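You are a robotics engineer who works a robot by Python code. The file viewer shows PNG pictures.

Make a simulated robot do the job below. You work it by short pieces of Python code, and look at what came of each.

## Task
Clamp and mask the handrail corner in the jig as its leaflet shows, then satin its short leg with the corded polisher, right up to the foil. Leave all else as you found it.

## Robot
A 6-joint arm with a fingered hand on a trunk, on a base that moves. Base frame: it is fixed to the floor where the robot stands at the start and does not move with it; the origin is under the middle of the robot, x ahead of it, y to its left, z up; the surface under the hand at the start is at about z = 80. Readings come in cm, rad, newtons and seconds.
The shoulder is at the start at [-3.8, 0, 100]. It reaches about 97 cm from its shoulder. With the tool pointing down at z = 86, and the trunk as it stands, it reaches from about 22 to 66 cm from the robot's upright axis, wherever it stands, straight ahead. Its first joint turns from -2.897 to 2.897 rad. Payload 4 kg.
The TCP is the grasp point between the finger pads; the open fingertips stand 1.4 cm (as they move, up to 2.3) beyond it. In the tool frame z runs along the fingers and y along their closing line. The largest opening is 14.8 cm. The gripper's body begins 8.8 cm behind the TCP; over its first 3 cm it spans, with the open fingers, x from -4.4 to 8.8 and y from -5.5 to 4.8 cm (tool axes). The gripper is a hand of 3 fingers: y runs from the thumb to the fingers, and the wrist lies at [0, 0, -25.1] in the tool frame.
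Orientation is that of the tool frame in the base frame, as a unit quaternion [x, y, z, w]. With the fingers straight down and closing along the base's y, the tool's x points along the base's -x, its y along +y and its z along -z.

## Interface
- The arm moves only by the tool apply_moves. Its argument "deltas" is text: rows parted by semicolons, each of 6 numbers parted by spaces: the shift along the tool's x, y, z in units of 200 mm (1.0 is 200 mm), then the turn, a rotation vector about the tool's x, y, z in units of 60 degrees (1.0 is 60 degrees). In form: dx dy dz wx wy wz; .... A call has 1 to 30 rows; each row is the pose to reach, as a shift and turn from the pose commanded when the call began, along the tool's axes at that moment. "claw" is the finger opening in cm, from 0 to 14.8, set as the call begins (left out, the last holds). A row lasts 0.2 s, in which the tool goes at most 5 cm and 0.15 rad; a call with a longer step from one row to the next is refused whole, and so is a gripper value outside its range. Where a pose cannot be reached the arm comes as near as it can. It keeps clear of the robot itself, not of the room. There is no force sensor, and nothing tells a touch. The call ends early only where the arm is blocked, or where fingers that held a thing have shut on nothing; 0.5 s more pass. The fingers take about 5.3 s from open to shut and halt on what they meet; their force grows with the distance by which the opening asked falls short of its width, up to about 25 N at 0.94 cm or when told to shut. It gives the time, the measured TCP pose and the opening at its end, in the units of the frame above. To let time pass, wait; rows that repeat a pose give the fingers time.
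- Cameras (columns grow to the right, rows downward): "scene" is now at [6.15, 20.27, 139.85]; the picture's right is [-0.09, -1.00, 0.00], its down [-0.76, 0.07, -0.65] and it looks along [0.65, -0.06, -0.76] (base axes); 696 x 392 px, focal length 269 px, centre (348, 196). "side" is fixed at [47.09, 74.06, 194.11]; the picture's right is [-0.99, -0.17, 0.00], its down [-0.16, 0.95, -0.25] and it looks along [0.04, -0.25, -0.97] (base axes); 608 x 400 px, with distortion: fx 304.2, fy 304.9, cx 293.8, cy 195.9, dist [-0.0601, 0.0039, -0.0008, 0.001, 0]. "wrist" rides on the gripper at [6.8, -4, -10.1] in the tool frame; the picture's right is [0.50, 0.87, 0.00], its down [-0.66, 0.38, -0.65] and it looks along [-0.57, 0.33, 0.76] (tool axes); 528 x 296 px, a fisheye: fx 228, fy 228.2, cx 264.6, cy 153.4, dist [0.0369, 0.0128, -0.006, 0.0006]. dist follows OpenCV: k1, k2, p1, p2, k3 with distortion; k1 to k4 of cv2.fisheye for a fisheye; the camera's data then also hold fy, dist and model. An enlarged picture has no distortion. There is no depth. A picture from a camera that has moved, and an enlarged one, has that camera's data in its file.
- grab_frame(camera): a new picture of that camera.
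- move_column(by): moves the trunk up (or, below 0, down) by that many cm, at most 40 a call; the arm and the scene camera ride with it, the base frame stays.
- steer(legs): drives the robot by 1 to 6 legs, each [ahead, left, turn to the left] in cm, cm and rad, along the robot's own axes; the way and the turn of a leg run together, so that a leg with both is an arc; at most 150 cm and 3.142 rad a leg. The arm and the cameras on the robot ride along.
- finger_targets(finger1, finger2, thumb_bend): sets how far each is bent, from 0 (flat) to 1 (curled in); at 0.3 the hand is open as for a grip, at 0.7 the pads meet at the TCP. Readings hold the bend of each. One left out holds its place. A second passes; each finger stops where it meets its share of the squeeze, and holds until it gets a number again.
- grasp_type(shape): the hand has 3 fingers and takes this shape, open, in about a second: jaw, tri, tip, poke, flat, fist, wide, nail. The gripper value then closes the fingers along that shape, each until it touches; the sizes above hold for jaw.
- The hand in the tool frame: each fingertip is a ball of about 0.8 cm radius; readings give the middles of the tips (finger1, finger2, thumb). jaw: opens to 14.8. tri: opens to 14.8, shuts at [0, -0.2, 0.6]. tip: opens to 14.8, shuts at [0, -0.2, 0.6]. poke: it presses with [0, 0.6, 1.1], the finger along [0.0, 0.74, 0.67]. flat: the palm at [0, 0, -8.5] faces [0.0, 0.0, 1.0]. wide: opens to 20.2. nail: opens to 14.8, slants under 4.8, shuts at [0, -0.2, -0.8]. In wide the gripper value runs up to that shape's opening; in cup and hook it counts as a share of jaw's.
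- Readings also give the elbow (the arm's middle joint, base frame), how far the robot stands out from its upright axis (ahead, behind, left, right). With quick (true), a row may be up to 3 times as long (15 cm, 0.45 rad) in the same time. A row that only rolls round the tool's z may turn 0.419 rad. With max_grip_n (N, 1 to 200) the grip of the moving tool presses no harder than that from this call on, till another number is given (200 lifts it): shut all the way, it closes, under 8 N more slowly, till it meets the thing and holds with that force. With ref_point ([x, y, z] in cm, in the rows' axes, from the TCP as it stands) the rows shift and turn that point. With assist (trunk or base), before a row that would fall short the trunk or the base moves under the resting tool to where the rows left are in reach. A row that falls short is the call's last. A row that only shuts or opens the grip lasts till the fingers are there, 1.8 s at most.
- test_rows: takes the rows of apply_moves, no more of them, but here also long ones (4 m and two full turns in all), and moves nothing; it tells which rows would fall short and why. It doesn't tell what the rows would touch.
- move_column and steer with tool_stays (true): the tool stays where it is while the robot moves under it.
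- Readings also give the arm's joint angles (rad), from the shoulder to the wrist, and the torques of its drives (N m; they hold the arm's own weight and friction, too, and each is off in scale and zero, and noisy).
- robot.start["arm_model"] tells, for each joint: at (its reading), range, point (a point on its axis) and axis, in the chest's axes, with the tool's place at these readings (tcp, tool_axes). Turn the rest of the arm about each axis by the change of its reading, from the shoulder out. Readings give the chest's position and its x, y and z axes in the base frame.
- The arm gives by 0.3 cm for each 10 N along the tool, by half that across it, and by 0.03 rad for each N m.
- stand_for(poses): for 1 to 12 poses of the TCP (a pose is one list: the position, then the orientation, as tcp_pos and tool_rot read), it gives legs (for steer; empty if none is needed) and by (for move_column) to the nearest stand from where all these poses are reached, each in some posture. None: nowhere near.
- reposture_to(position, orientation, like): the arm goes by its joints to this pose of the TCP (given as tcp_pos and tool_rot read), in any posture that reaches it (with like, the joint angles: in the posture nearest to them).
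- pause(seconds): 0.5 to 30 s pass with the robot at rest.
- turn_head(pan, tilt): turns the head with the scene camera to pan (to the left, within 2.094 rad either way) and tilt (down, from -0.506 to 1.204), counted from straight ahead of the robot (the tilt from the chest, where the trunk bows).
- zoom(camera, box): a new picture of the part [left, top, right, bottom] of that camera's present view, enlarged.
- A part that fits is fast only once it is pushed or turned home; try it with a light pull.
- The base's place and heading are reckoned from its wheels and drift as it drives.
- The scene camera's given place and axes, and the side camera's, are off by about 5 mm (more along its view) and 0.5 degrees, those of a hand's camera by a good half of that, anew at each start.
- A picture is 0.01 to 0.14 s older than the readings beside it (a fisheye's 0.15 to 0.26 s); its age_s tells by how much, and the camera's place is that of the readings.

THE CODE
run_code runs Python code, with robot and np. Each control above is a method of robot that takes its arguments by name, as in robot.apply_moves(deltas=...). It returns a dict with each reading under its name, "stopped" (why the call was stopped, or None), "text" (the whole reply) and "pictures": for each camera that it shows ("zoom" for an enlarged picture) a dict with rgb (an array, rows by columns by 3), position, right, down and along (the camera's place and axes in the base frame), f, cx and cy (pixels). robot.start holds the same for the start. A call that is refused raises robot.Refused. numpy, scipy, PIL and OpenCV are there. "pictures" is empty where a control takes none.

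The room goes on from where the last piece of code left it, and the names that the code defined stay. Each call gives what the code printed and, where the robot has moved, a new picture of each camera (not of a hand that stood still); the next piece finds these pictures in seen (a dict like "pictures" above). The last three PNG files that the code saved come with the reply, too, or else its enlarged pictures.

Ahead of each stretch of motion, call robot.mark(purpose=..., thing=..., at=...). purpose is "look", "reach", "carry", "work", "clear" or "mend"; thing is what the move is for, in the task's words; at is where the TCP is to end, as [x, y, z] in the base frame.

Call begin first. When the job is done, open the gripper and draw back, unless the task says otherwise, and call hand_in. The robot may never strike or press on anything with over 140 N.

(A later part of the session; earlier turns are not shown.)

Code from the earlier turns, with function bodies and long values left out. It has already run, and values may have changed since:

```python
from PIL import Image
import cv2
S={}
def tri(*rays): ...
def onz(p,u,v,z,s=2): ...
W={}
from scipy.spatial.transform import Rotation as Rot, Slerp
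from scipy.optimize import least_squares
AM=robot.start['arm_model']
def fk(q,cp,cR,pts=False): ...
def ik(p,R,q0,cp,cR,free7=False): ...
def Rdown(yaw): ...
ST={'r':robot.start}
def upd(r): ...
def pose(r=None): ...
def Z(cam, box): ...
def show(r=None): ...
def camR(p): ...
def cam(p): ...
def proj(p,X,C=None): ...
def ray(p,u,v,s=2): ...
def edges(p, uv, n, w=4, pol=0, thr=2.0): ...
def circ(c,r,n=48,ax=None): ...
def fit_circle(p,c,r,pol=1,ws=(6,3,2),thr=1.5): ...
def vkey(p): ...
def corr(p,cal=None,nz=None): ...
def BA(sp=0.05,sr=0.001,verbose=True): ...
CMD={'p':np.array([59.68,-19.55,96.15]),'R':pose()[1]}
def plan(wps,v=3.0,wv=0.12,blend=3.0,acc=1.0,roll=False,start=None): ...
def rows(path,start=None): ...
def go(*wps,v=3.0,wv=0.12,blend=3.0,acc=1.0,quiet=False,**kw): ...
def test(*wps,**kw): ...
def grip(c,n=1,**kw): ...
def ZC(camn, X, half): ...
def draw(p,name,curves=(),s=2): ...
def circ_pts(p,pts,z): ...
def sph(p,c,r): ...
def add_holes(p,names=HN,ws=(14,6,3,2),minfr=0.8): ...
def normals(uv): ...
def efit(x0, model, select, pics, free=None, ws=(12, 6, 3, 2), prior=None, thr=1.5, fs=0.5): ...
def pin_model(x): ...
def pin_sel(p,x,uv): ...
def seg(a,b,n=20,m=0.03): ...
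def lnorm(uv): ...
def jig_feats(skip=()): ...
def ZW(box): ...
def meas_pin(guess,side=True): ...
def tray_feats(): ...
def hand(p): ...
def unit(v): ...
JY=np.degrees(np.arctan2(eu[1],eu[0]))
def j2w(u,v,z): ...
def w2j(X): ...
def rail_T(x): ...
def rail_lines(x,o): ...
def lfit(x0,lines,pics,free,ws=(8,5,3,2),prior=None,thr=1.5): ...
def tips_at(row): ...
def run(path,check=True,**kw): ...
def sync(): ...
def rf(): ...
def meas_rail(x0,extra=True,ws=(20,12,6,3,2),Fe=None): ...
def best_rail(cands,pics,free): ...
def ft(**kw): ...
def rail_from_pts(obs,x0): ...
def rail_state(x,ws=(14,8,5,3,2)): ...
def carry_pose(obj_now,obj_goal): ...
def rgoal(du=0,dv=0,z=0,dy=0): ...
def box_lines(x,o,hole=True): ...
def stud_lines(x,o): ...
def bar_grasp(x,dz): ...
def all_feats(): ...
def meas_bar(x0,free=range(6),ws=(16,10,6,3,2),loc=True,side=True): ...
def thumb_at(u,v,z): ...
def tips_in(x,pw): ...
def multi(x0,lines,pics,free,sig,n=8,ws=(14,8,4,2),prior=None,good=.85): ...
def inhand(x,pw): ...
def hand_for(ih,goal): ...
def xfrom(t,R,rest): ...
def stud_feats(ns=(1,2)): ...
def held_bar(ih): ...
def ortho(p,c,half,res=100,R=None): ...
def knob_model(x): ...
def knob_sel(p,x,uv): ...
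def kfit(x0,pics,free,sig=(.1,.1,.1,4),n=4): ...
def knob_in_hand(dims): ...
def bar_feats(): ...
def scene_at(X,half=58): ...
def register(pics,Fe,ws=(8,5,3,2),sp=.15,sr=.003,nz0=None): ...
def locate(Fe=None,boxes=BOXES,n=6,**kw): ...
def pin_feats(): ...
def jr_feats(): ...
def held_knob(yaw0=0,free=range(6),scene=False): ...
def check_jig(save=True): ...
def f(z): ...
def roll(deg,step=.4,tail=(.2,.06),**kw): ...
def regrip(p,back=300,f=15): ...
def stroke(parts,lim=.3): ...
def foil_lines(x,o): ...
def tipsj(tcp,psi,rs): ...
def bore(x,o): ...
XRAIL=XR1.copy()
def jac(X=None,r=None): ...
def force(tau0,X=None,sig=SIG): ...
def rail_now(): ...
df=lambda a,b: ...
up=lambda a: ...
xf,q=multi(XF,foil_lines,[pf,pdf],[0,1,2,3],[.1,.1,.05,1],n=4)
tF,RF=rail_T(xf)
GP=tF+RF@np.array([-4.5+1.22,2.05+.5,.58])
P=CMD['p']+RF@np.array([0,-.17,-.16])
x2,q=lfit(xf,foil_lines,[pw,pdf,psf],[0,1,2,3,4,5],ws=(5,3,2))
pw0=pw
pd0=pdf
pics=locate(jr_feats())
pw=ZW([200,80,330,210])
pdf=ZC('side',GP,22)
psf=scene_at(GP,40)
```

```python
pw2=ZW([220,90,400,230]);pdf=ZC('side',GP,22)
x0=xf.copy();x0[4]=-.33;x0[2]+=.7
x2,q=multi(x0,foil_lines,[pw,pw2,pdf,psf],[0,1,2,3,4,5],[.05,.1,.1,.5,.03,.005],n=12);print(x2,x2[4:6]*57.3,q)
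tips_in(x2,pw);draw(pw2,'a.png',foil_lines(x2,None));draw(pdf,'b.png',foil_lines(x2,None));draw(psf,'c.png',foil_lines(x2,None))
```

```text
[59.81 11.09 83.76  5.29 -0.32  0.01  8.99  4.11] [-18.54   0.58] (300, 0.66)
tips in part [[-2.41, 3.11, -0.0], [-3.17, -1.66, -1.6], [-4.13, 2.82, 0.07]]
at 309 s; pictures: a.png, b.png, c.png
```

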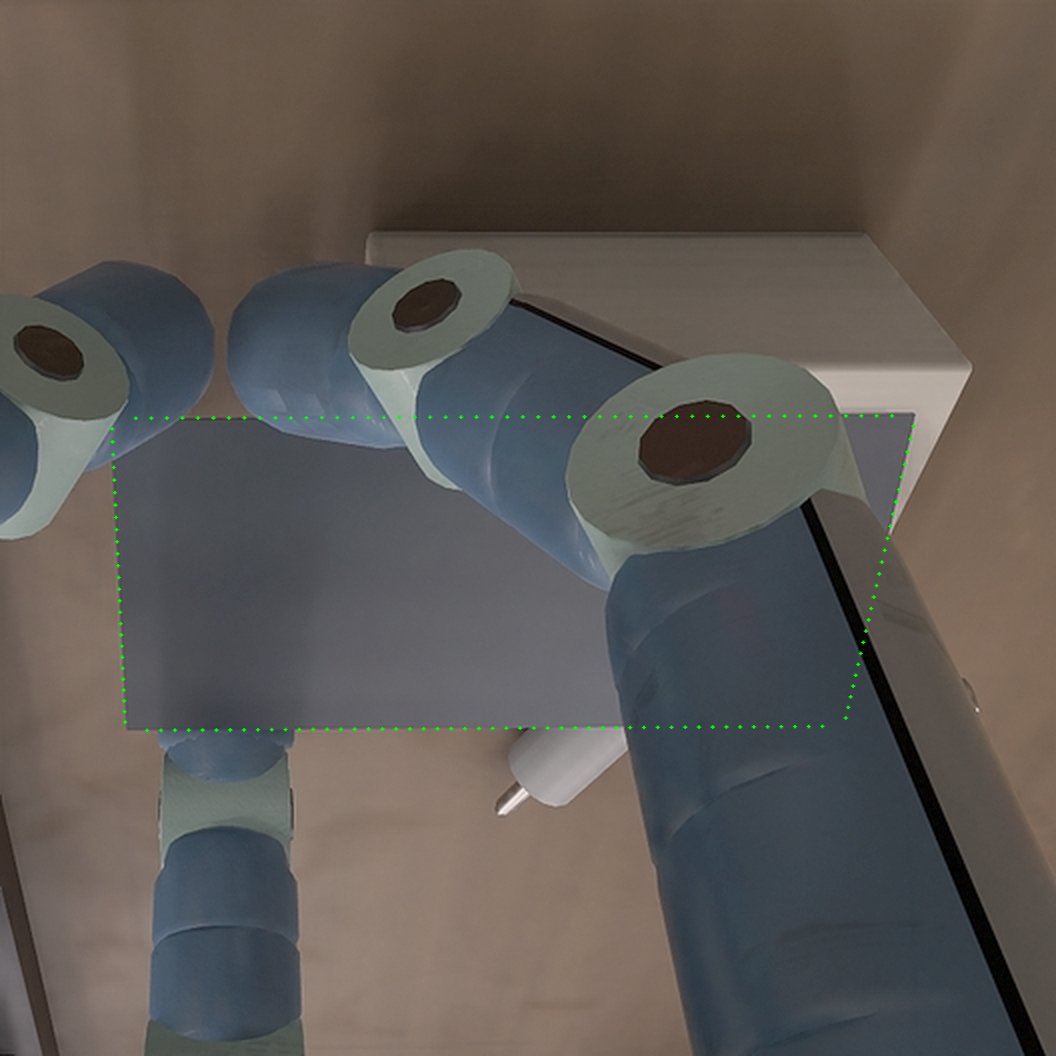

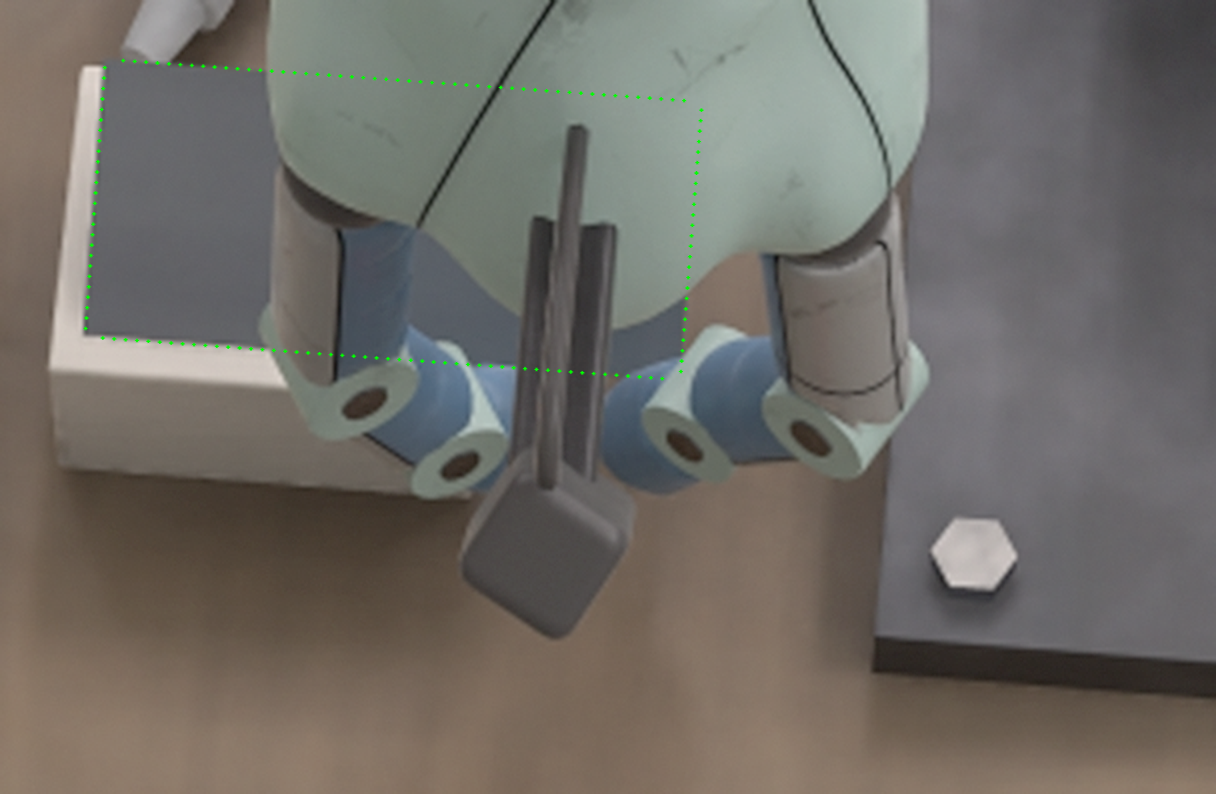

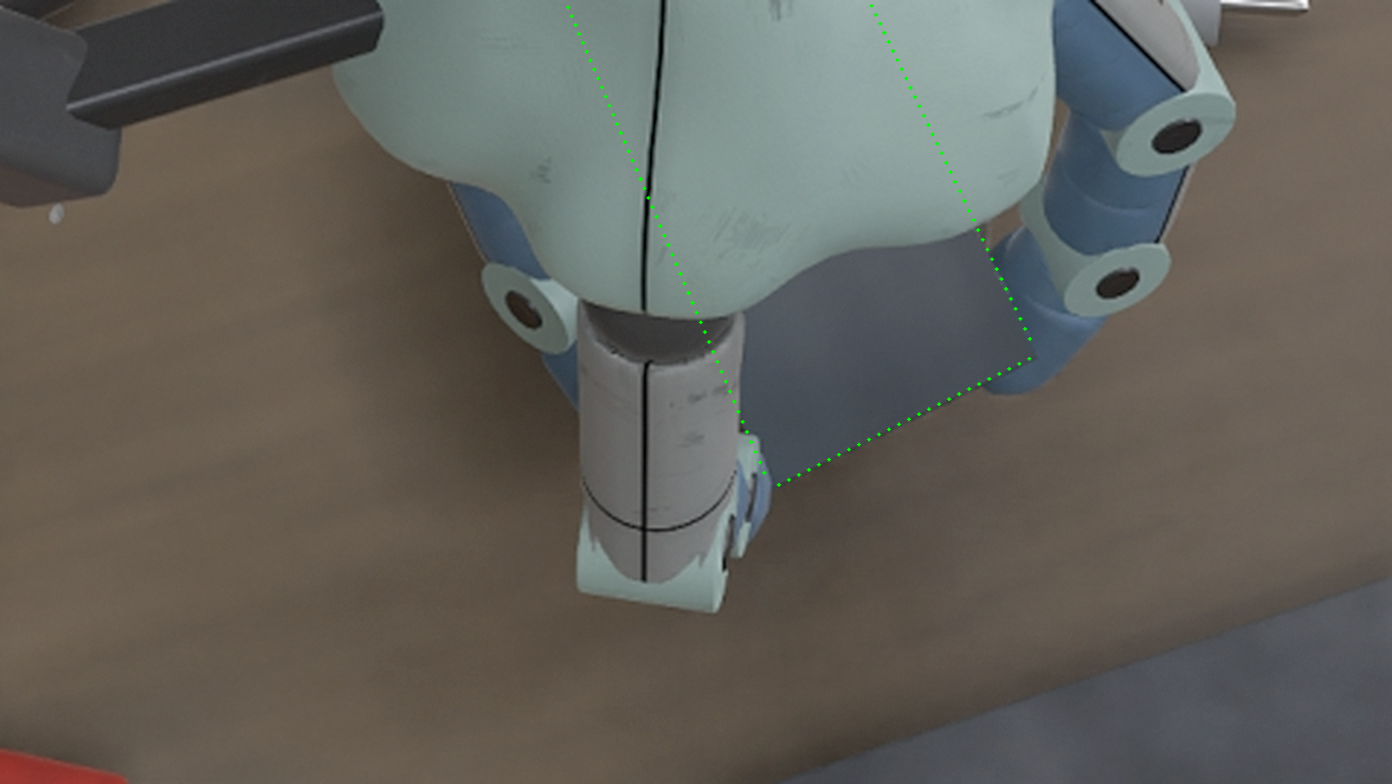

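```python
XFH=x2.copy();IHF=inhand(x2,pw);pwF=pw
def mos(ps,name,n=3,s=1):
    ims=[cv2.resize((255*(p['rgb']/255.)**.65).astype(np.uint8),(int(528*s*p['rgb'].shape[1]/p['rgb'].shape[0]),int(528*s))) for p in ps]
    rws=[np.hstack(ims[i:i+n]) for i in range(0,len(ims),n)];w=max(r.shape[1] for r in rws)
    Image.fromarray(np.vstack([np.pad(r,((0,0),(0,w-r.shape[1]),(0,0))) for r in rws])).save(name)
mos([W[k] for k in ['pol0','pol1','polside','polB','polC','polD']],'a.png')
mos([W['polE'],W['sock'],S['pol'],S['pol1']],'b.png',2)
pdp=ZC('side',[60,-25,86],48);draw(pdp,'c.png')
```

```text
at 309 s; pictures: a.png, b.png, c.png
```

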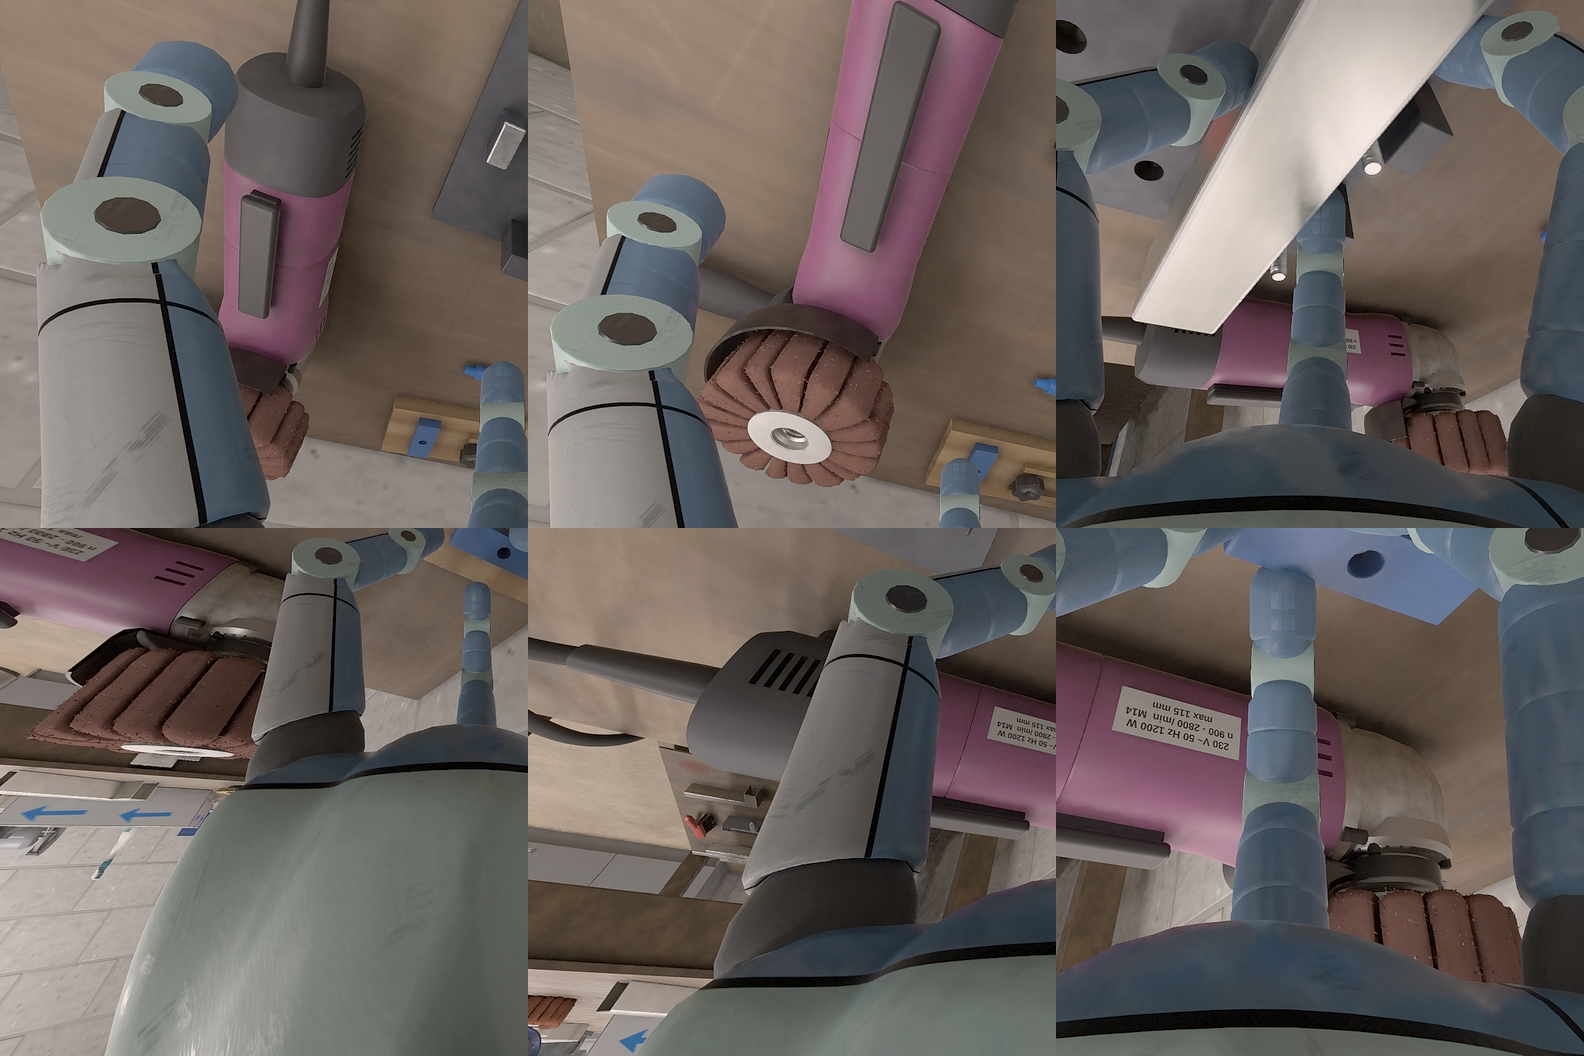

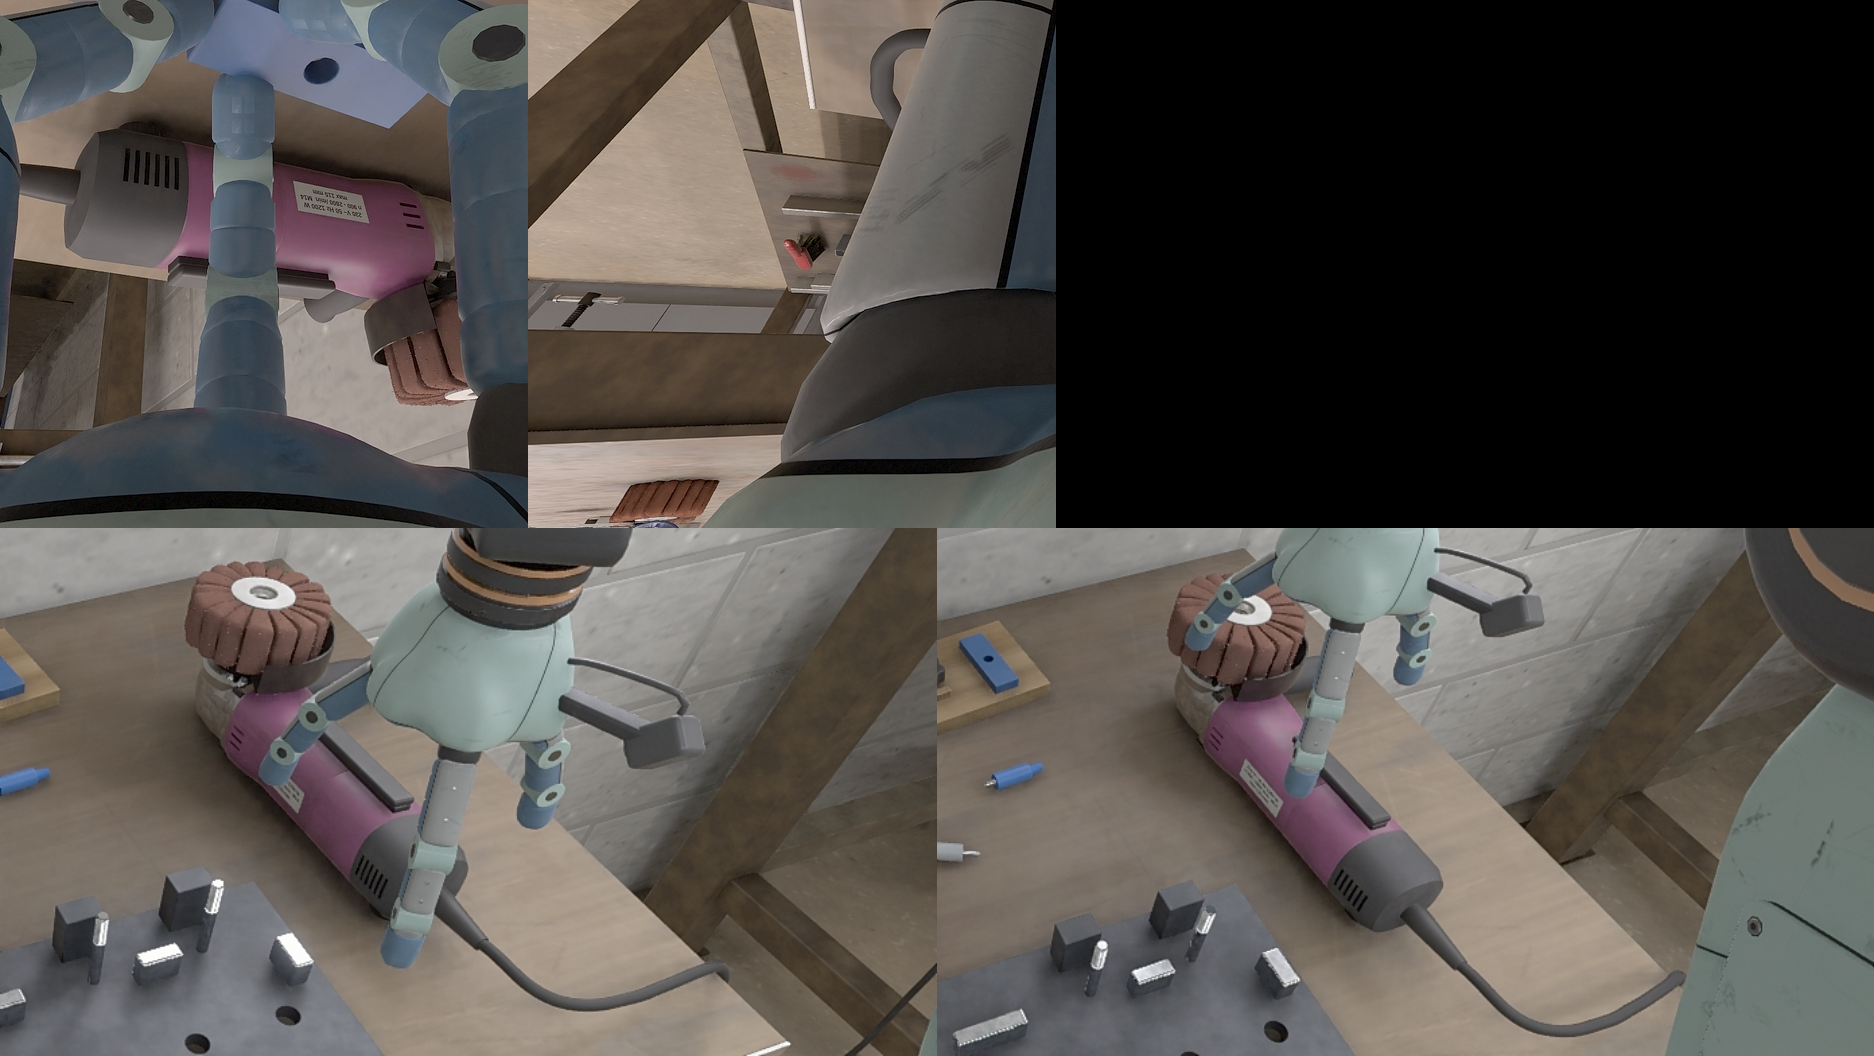

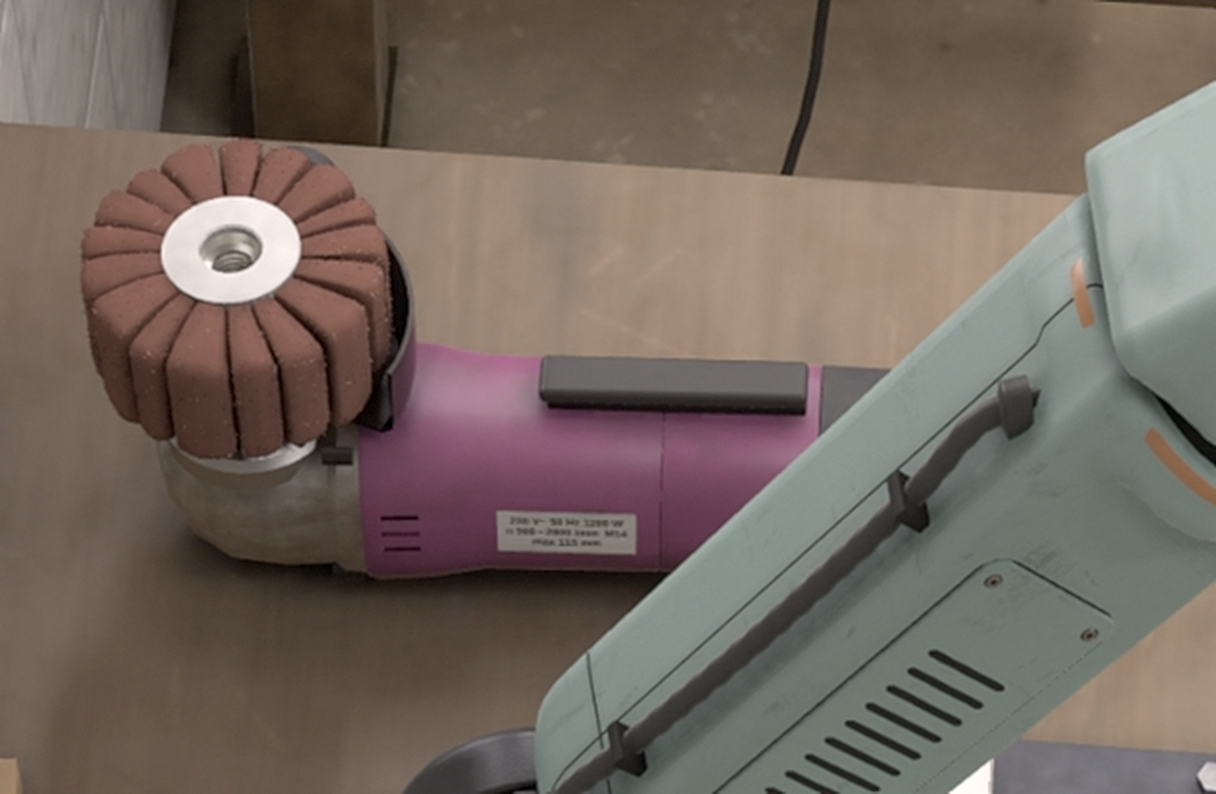

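```python
print(AM)
def Rx(a): return Rot.from_euler('x',a,degrees=True).as_matrix()
def Ry(a): return Rot.from_euler('y',a,degrees=True).as_matrix()
def Rz(a): return Rot.from_euler('z',a,degrees=True).as_matrix()
pc=Z('side',[215,0,455,158]);draw(pc,'a.png')
```

```text
{'at': [0.37664, 0.20001, 0.0, 1.65038, 0.08081, 1.10846, -1.97676], 'range': [[-2.86234, 2.86234], [-1.46608, 2.05949], [0.0, 0.0], [0.03491, 2.56563], [-2.86234, 2.86234], [-2.00713, 2.00713], [-3.00197, 3.00197]], 'point': [[3.0, 0.0, -16.75], [3.0, 0.0, 0.0], [5.08, -0.82, 11.01], [13.38, -4.11, 35.94], [24.24, -8.4, 36.54], [45.25, -16.71, 30.06], [46.62, -16.71, 23.19]], 'axis': [[0.0, 0.0, -1.0], [0.3678, 0.9299, 0.0], [0.0, 0.0, 0.0], [0.3678, 0.9299, 0.0], [0.8938, -0.3535, -0.276], [0.3873, 0.9187, 0.0776], [0.1963, 0.0, -0.9805]], 'slides': [False, False, False, False, False, False, False], 'tcp': [50.17, -16.71, 5.48], 'tool_axes': [[-0.9805, 0.0001, -0.1963], [0.0001, 1.0, 0.0001], [0.1963, 0.0, -0.9805]]}
at 309 s; pictures: a.png
```

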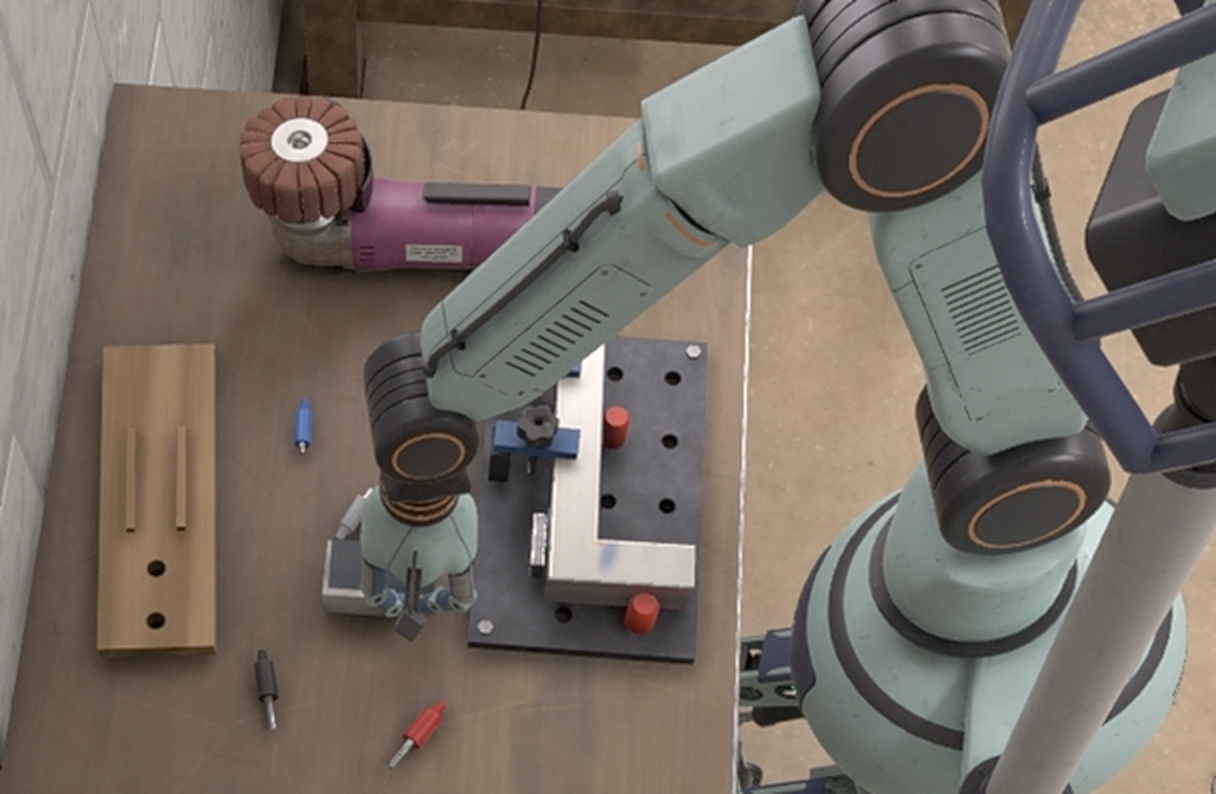

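```python
r=ST['r'];cp0=np.array(r['chest position']);cR0=np.array(r['chest axes']).T;q0=np.array(r['joint angles'])
tR,RR=rail_T(XRAIL)
def foil_goal(tilt,h=0.06,du=0):
    R=RR@Rz(90)@Rx(-tilt);edge=tR+RR@np.array([-4.05+du,-4.5,4+h]);return edge-R@np.array([0,2.055,0]),R
pF,RFo=hand_for(IHF,foil_goal(35.5));print(w2j(pF),RFo[:,2])
Rg=Rdown(JY);WT=np.array([-11.5,-1.3,-10.7])   # wheel centre in tool frame (estimate)
def work_pose(u,beta,h=0,roll=-90):
    R=RR@Ry(beta)@Rx(roll)@Rdown(0);c=tR+RR@np.array([u,-2,4+4.75+h]);return c-R@WT,R
for dx,dy in ((-9,0),(-13,0),(-13,-4),(-13,5)):
    cp=cp0+[dx,dy,0];print('base',dx,dy)
    q,e=ik(pF,RFo,q0,cp,cR0);print(' foil',q,round(e,2))
    qp,e=ik(np.array([61,-22.5,81.6]),Rg,[.4,.5,0,1.5,0,.9,-2],cp,cR0);print(' pick',qp,round(e,2))
    for b in (30,50):
      for u in (-12.5,-4):
        p,R=work_pose(u,b);best=[ik(p,R,qq,cp,cR0) for qq in ([-.6,0,0,2.3,-1.5,1.7,0],[-.6,0,0,2.3,1.5,1.7,-1])];q,e=min(best,key=lambda a:a[1]);print(' work',b,u,p,q,round(e,2))
```

```text
[0.8  8.95 4.31] [ 0.29  0.04 -0.96]
base -9 0
 foil [ 0.04 -0.07  0.    2.46  0.22  0.27 -1.4 ] 0.0
 pick [ 0.44  0.65  0.    1.32  0.1   0.99 -2.14] 0.0
 work 30 -12.5 [24.24 -4.62 94.63] [-0.78  0.48  0.    2.57 -0.86  1.66 -0.4 ] 2.51
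 work 30 -4 [32.69 -3.69 94.63] [-0.63  0.45  0.    2.45 -1.06  1.71 -0.54] 0.0
 work 50 -12.5 [26.44 -4.38 97.98] [-0.75  0.33  0.    2.57 -0.92  1.74 -0.87] 1.49
 work 50 -4 [34.89 -3.45 97.98] [-0.61  0.35  0.    2.4  -1.1   1.77 -1.02] 0.0
base -13 0
 foil [ 0.03  0.01  0.    2.34  0.19  0.3  -1.37] 0.0
 pick [ 0.41  0.76  0.    1.11  0.09  1.1  -2.1 ] 0.0
 work 30 -12.5 [24.24 -4.62 94.63] [-0.7   0.44  0.    2.57 -0.98  1.67 -0.44] 0.14
 work 30 -4 [32.69 -3.69 94.63] [-0.57  0.46  0.    2.35 -1.14  1.74 -0.62] 0.0
 work 50 -12.5 [26.44 -4.38 97.98] [-0.67  0.32  0.    2.53 -1.03  1.75 -0.93] 0.0
 work 50 -4 [34.89 -3.45 97.98] [-0.55  0.38  0.    2.3  -1.18  1.78 -1.1 ] 0.0
base -13 -4
 foil [-0.09  0.01  0.    2.34 -0.02  0.3  -1.06] 0.0
 pick [ 0.35  0.71  0.    1.19  0.08  1.05 -2.04] 0.0
 work 30 -12.5 [24.24 -4.62 94.63] [-0.8   0.46  0.    2.49 -0.89  1.71 -0.48] 0.0
 work 30 -4 [32.69 -3.69 94.63] [-0.66  0.5   0.    2.28 -1.06  1.78 -0.65] 0.0
 work 50 -12.5 [26.44 -4.38 97.98] [-0.77  0.36  0.    2.45 -0.94  1.8  -0.95] 0.0
 work 50 -4 [34.89 -3.45 97.98] [-0.64  0.42  0.    2.22 -1.1   1.83 -1.11] 0.0
base -13 5
 foil [ 0.19  0.02  0.    2.32  0.4   0.34 -1.7 ] 0.0
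 pick [ 0.48  0.83  0.    0.97  0.1   1.17 -2.17] 0.0
 work 30 -12.5 [24.24 -4.62 94.63] [-0.53  0.44  0.    2.57 -1.11  1.65 -0.45] 2.48
 work 30 -4 [32.69 -3.69 94.63] [-0.44  0.43  0.    2.42 -1.26  1.68 -0.6 ] 0.0
 work 50 -12.5 [26.44 -4.38 97.98] [-0.51  0.3   0.    2.57 -1.16  1.7  -0.93] 1.28
 work 50 -4 [34.89 -3.45 97.98] [-0.43  0.35  0.    2.37 -1.29  1.72 -1.08] 0.0
at 309 s; pictures: none, as the robot has not moved
```

```python
robot.mark(purpose='carry',thing='foil',at=pF.tolist())
go((CMD['p']+[0,0,1.5],None),v=.6,acc=.3)
def foil_in_hand(IH,extra=()):
    pw=ZW([200,80,330,210]);pw2=ZW([220,90,400,230]);th,Rh=hand(pw)
    x0=np.r_[xfrom((th+Rh@IH[0],Rh@IH[1]))[:6],8.99,4.11] if False else None
    t,R=th+Rh@IH[0],Rh@IH[1]
    def L(x,o):
        c=np.array([[8.99,4.11,0],[-8.99,4.11,0],[-8.99,-4.11,0],[8.99,-4.11,0]])/2;Rn=R@Rot.from_rotvec(x[3:6]).as_matrix()
        return [t+R@x[:3]+seg(c[i],c[(i+1)%4],60 if i%2==0 else 30,.03)@Rn.T for i in range(4)]
    x,q=multi(np.zeros(6),L,[pw,pw2]+list(extra),range(6),[.03,.03,.03,.01,.01,.01],n=6,ws=(10,6,3,2))
    Rn=R@Rot.from_rotvec(x[3:6]).as_matrix();tn=t+R@x[:3];print('foil change',x[:3],x[3:]*57.3,q)
    draw(pw2,'a.png',L(x,None));return (Rh.T@(tn-th),Rh.T@Rn),(tn,Rn),pw
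ih,_,pw=foil_in_hand(IHF);Image.fromarray(df(pw,pwF)).save('b.png')
```

```text
t 309.8 tcp [56.56 12.97 84.97] yaw -114.50 zax [-0.0017, -0.0011, -1.0] w 0.22 stopped None
  q [-0.257, 0.202, 0.0, 2.012, -0.075, 0.74, 0.738] tau [-0.34, -15.89, -0.31, -6.17, 0.08, 0.07, 0.11] 
  bend [0.69, 0.51, 0.68] tips [[0.78, 0.49, 0.59], [-3.67, 2.17, 0.69], [0.0, -1.03, 0.5]] chest [11.11, 2.41, 100.7]
  meas-cmd [ 0.21  0.06 -0.06] [-0.0011, 0.0017, 0.0036]
foil change [-0.02  0.19  0.9 ] [ 9.69  5.76 -3.43] (89, 0.74)
at 310 s; pictures: scene, wrist, side, a.png, b.png
```

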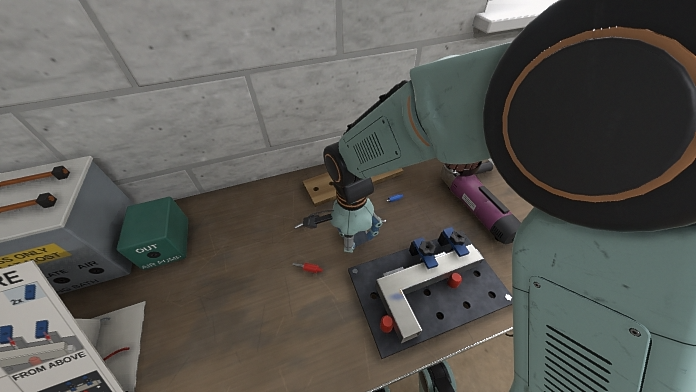

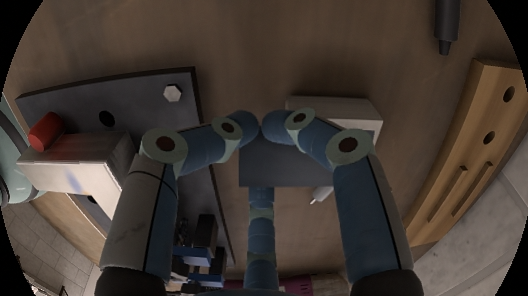

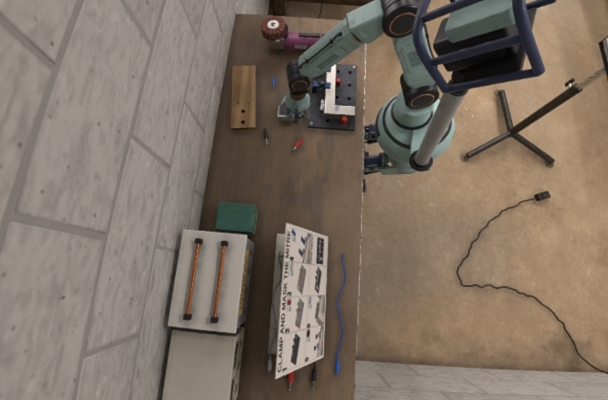

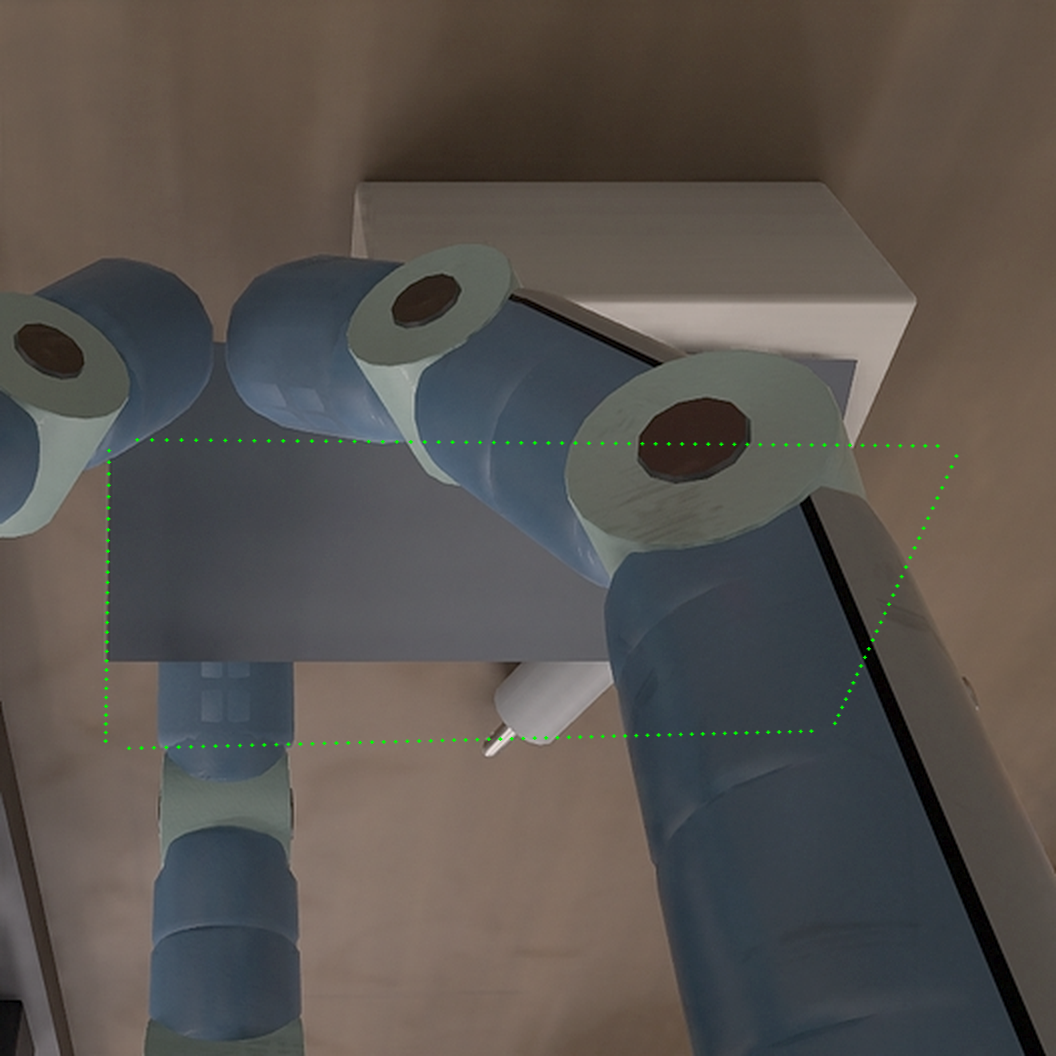

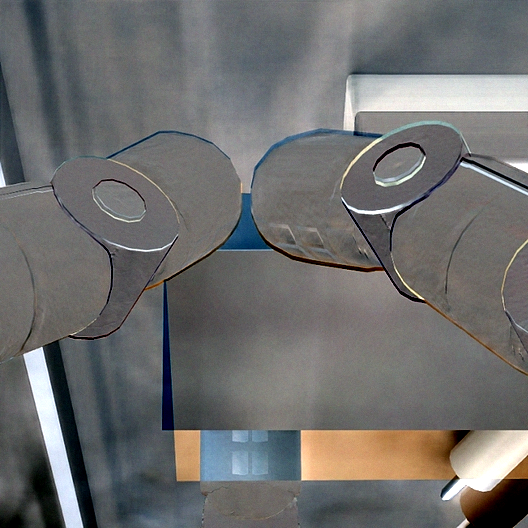

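```python
pics=locate(jr_feats());print('hand-cmd',hand(pics[0])[0]-CMD['p'])
pw=ZW([200,80,330,210]);pw2=ZW([220,90,400,230]);pdf=ZC('side',GP,22);psf=scene_at(GP,40)
x0=XFH.copy();x0[4]=-.45;x0[2]+=.25
x2,q=multi(x0,foil_lines,[pw,pw2,pdf,psf],[0,1,2,3,4,5],[.05,.1,.1,.5,.04,.005],n=14);print(x2,x2[4:6]*57.3,q)
t,R=rail_T(x2);print('edges',t+R@[0,2.055,0],t+R@[0,-2.055,0],'orig',tF+RF@[0,2.055,0])
tips_in(x2,pw);tips_in(xf,pw);draw(pw2,'a.png',foil_lines(x2,None));draw(pdf,'b.png',foil_lines(x2,None));draw(psf,'c.png',foil_lines(x2,None))
```

```text
locate [-0.0844, -0.1791, -0.1995, -0.003, 0.0002, 0.0011] 383 0.72
hand-cmd [ 0.1   0.05 -0.22]
[59.69 11.47 84.29  1.56 -0.38  0.07  8.99  4.11] [-21.6    3.92] (251, 0.8)
edges [59.62 13.38 83.54] [59.77  9.56 85.05] orig [59.63 13.11 83.1 ]
tips in part [[-2.44, 1.98, 0.52], [-2.83, -2.39, -1.32], [-4.15, 1.94, 0.49]]
tips in part [[-2.38, 2.63, 1.12], [-3.14, -2.07, 1.03], [-4.09, 2.71, 1.21]]
at 310 s; pictures: a.png, b.png, c.png
```

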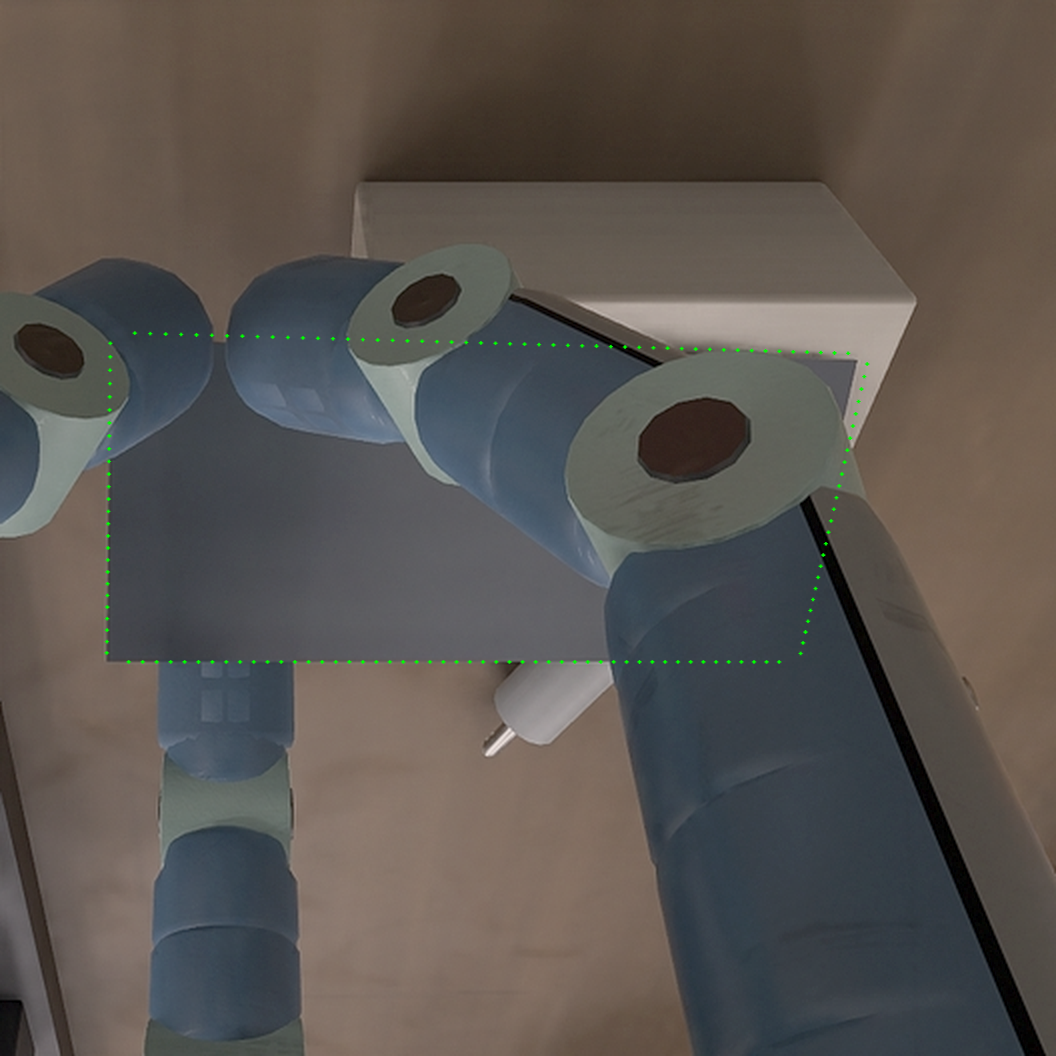

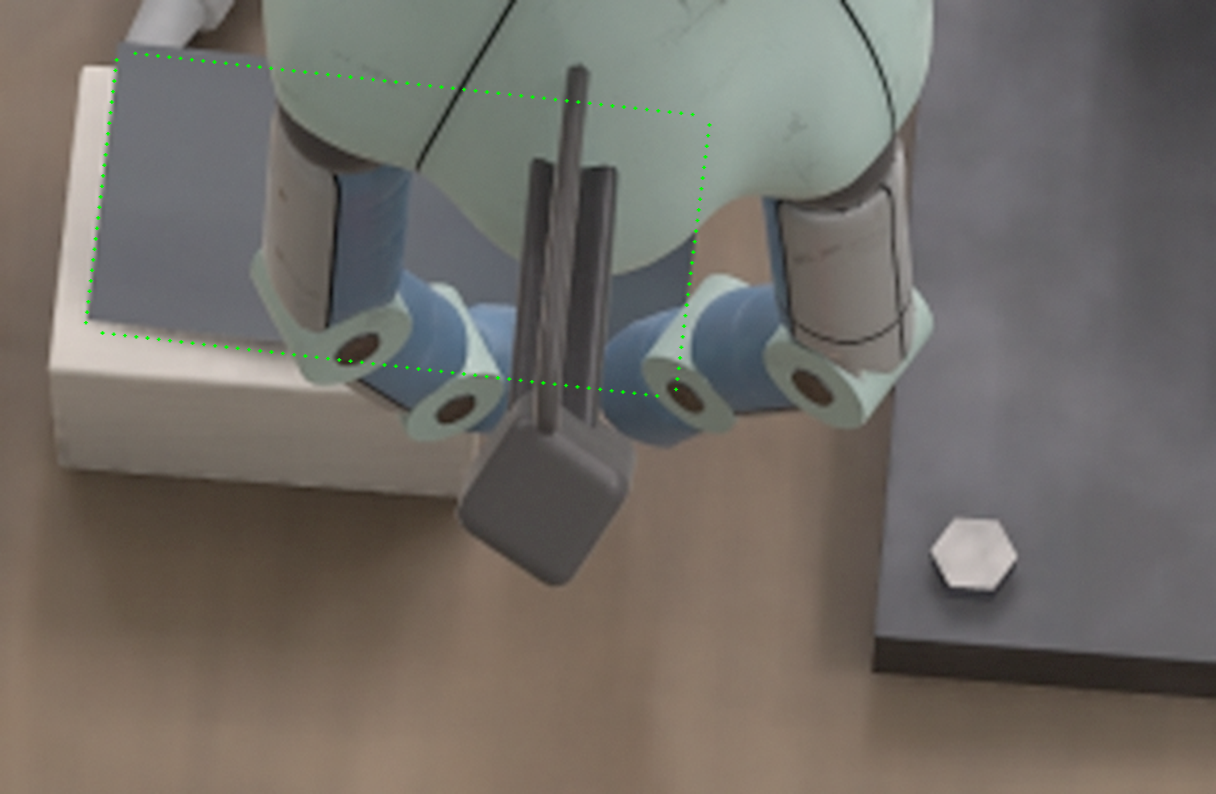

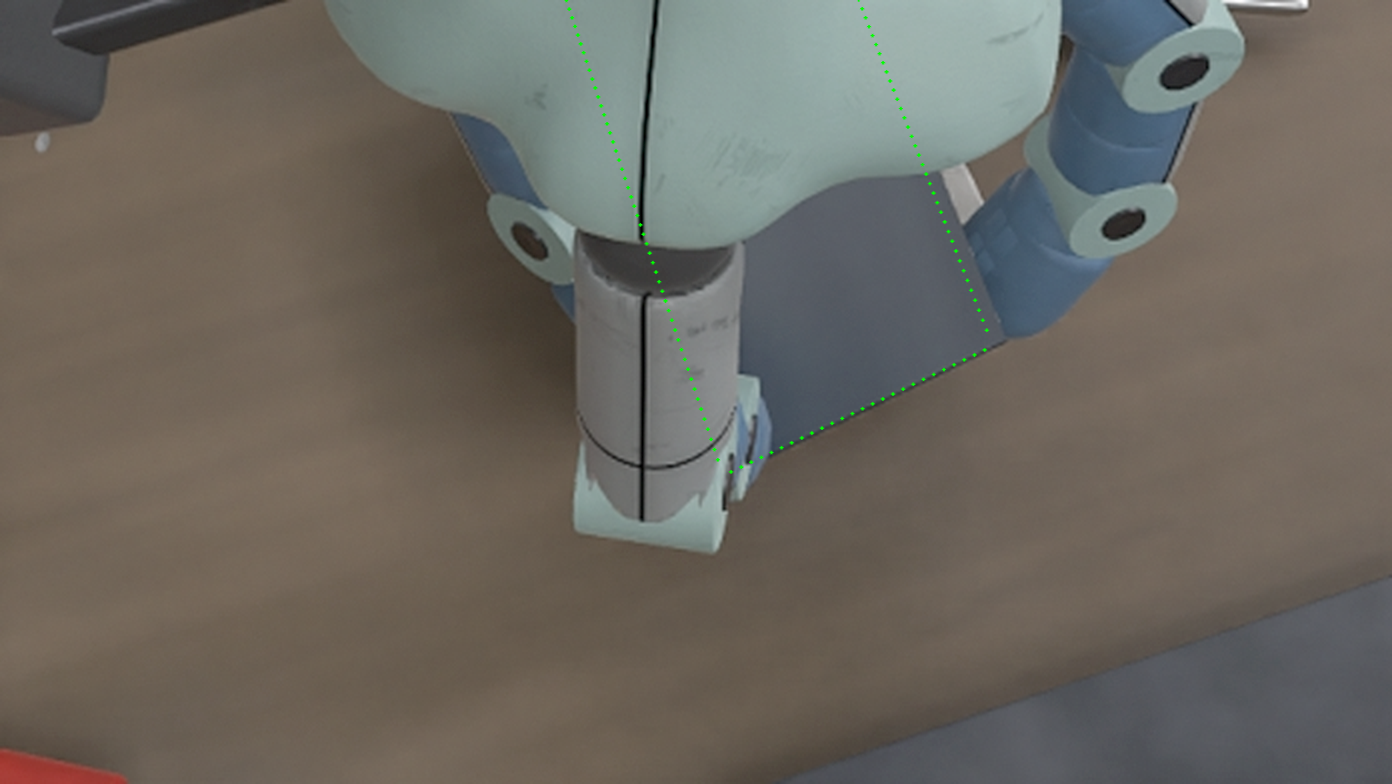

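```python
def fit_corners(obs,x0):
    def f(y):
        t,R=rail_T(y);return np.concatenate([(proj(p,np.array([t+R@np.array([a*4.495,b*2.055,0])]))[0]-np.array(uv)/2)/p['f']*np.linalg.norm(t-cam(p)[0]) for p,(a,b),uv in obs])
    s=least_squares(f,x0[:6]);return np.r_[s.x,8.99,4.11],s.fun
x3,e=fit_corners([(pw2,(-1,-1),(107,661)),(pw2,(1,1),(857,361)),(pdf,(1,-1),(121,43)),(pdf,(1,1),(88,318)),(psf,(-1,-1),(1006,341))],x2);print(x3,x3[4:6]*57.3,e)
x2,q=lfit(x3,foil_lines,[pw,pw2,pdf,psf],[0,1,2,3,4,5],ws=(6,4,2));print(x2,x2[4:6]*57.3,q)
t,R=rail_T(x2)
for a,b in((-1,1),(1,1),(1,-1),(-1,-1)): print(a,b,(t+R@[a*4.495,b*2.055,0]-tF)@RF)
tips_in(x2,pw);draw(pw2,'a.png',foil_lines(x2,None));draw(pdf,'b.png',foil_lines(x2,None));draw(psf,'c.png',foil_lines(x2,None))
print([p.get('age_s') for p in (pw,pw2,pdf,psf)])
```

```text
[59.73 11.23 84.13  0.97 -0.36  0.09  8.99  4.11] [-20.83   4.92] [ 0.03  0.05 -0.01  0.04  0.   -0.   -0.03  0.04 -0.01  0.06]
[59.69 11.43 84.21  1.36 -0.42  0.07  8.99  4.11] [-24.22   4.24] (259, 0.68)
-1 1 [-4.47  2.62  0.59]
1 1 [ 4.47  1.87 -0.05]
1 -1 [ 4.27 -1.88  1.63]
-1 -1 [-4.66 -1.12  2.28]
tips in part [[-2.46, 1.94, 0.69], [-2.81, -2.33, -1.36], [-4.17, 1.9, 0.63]]
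[0.221, 0.221, 0.077, 0.045]
at 310 s; pictures: a.png, b.png, c.png
```

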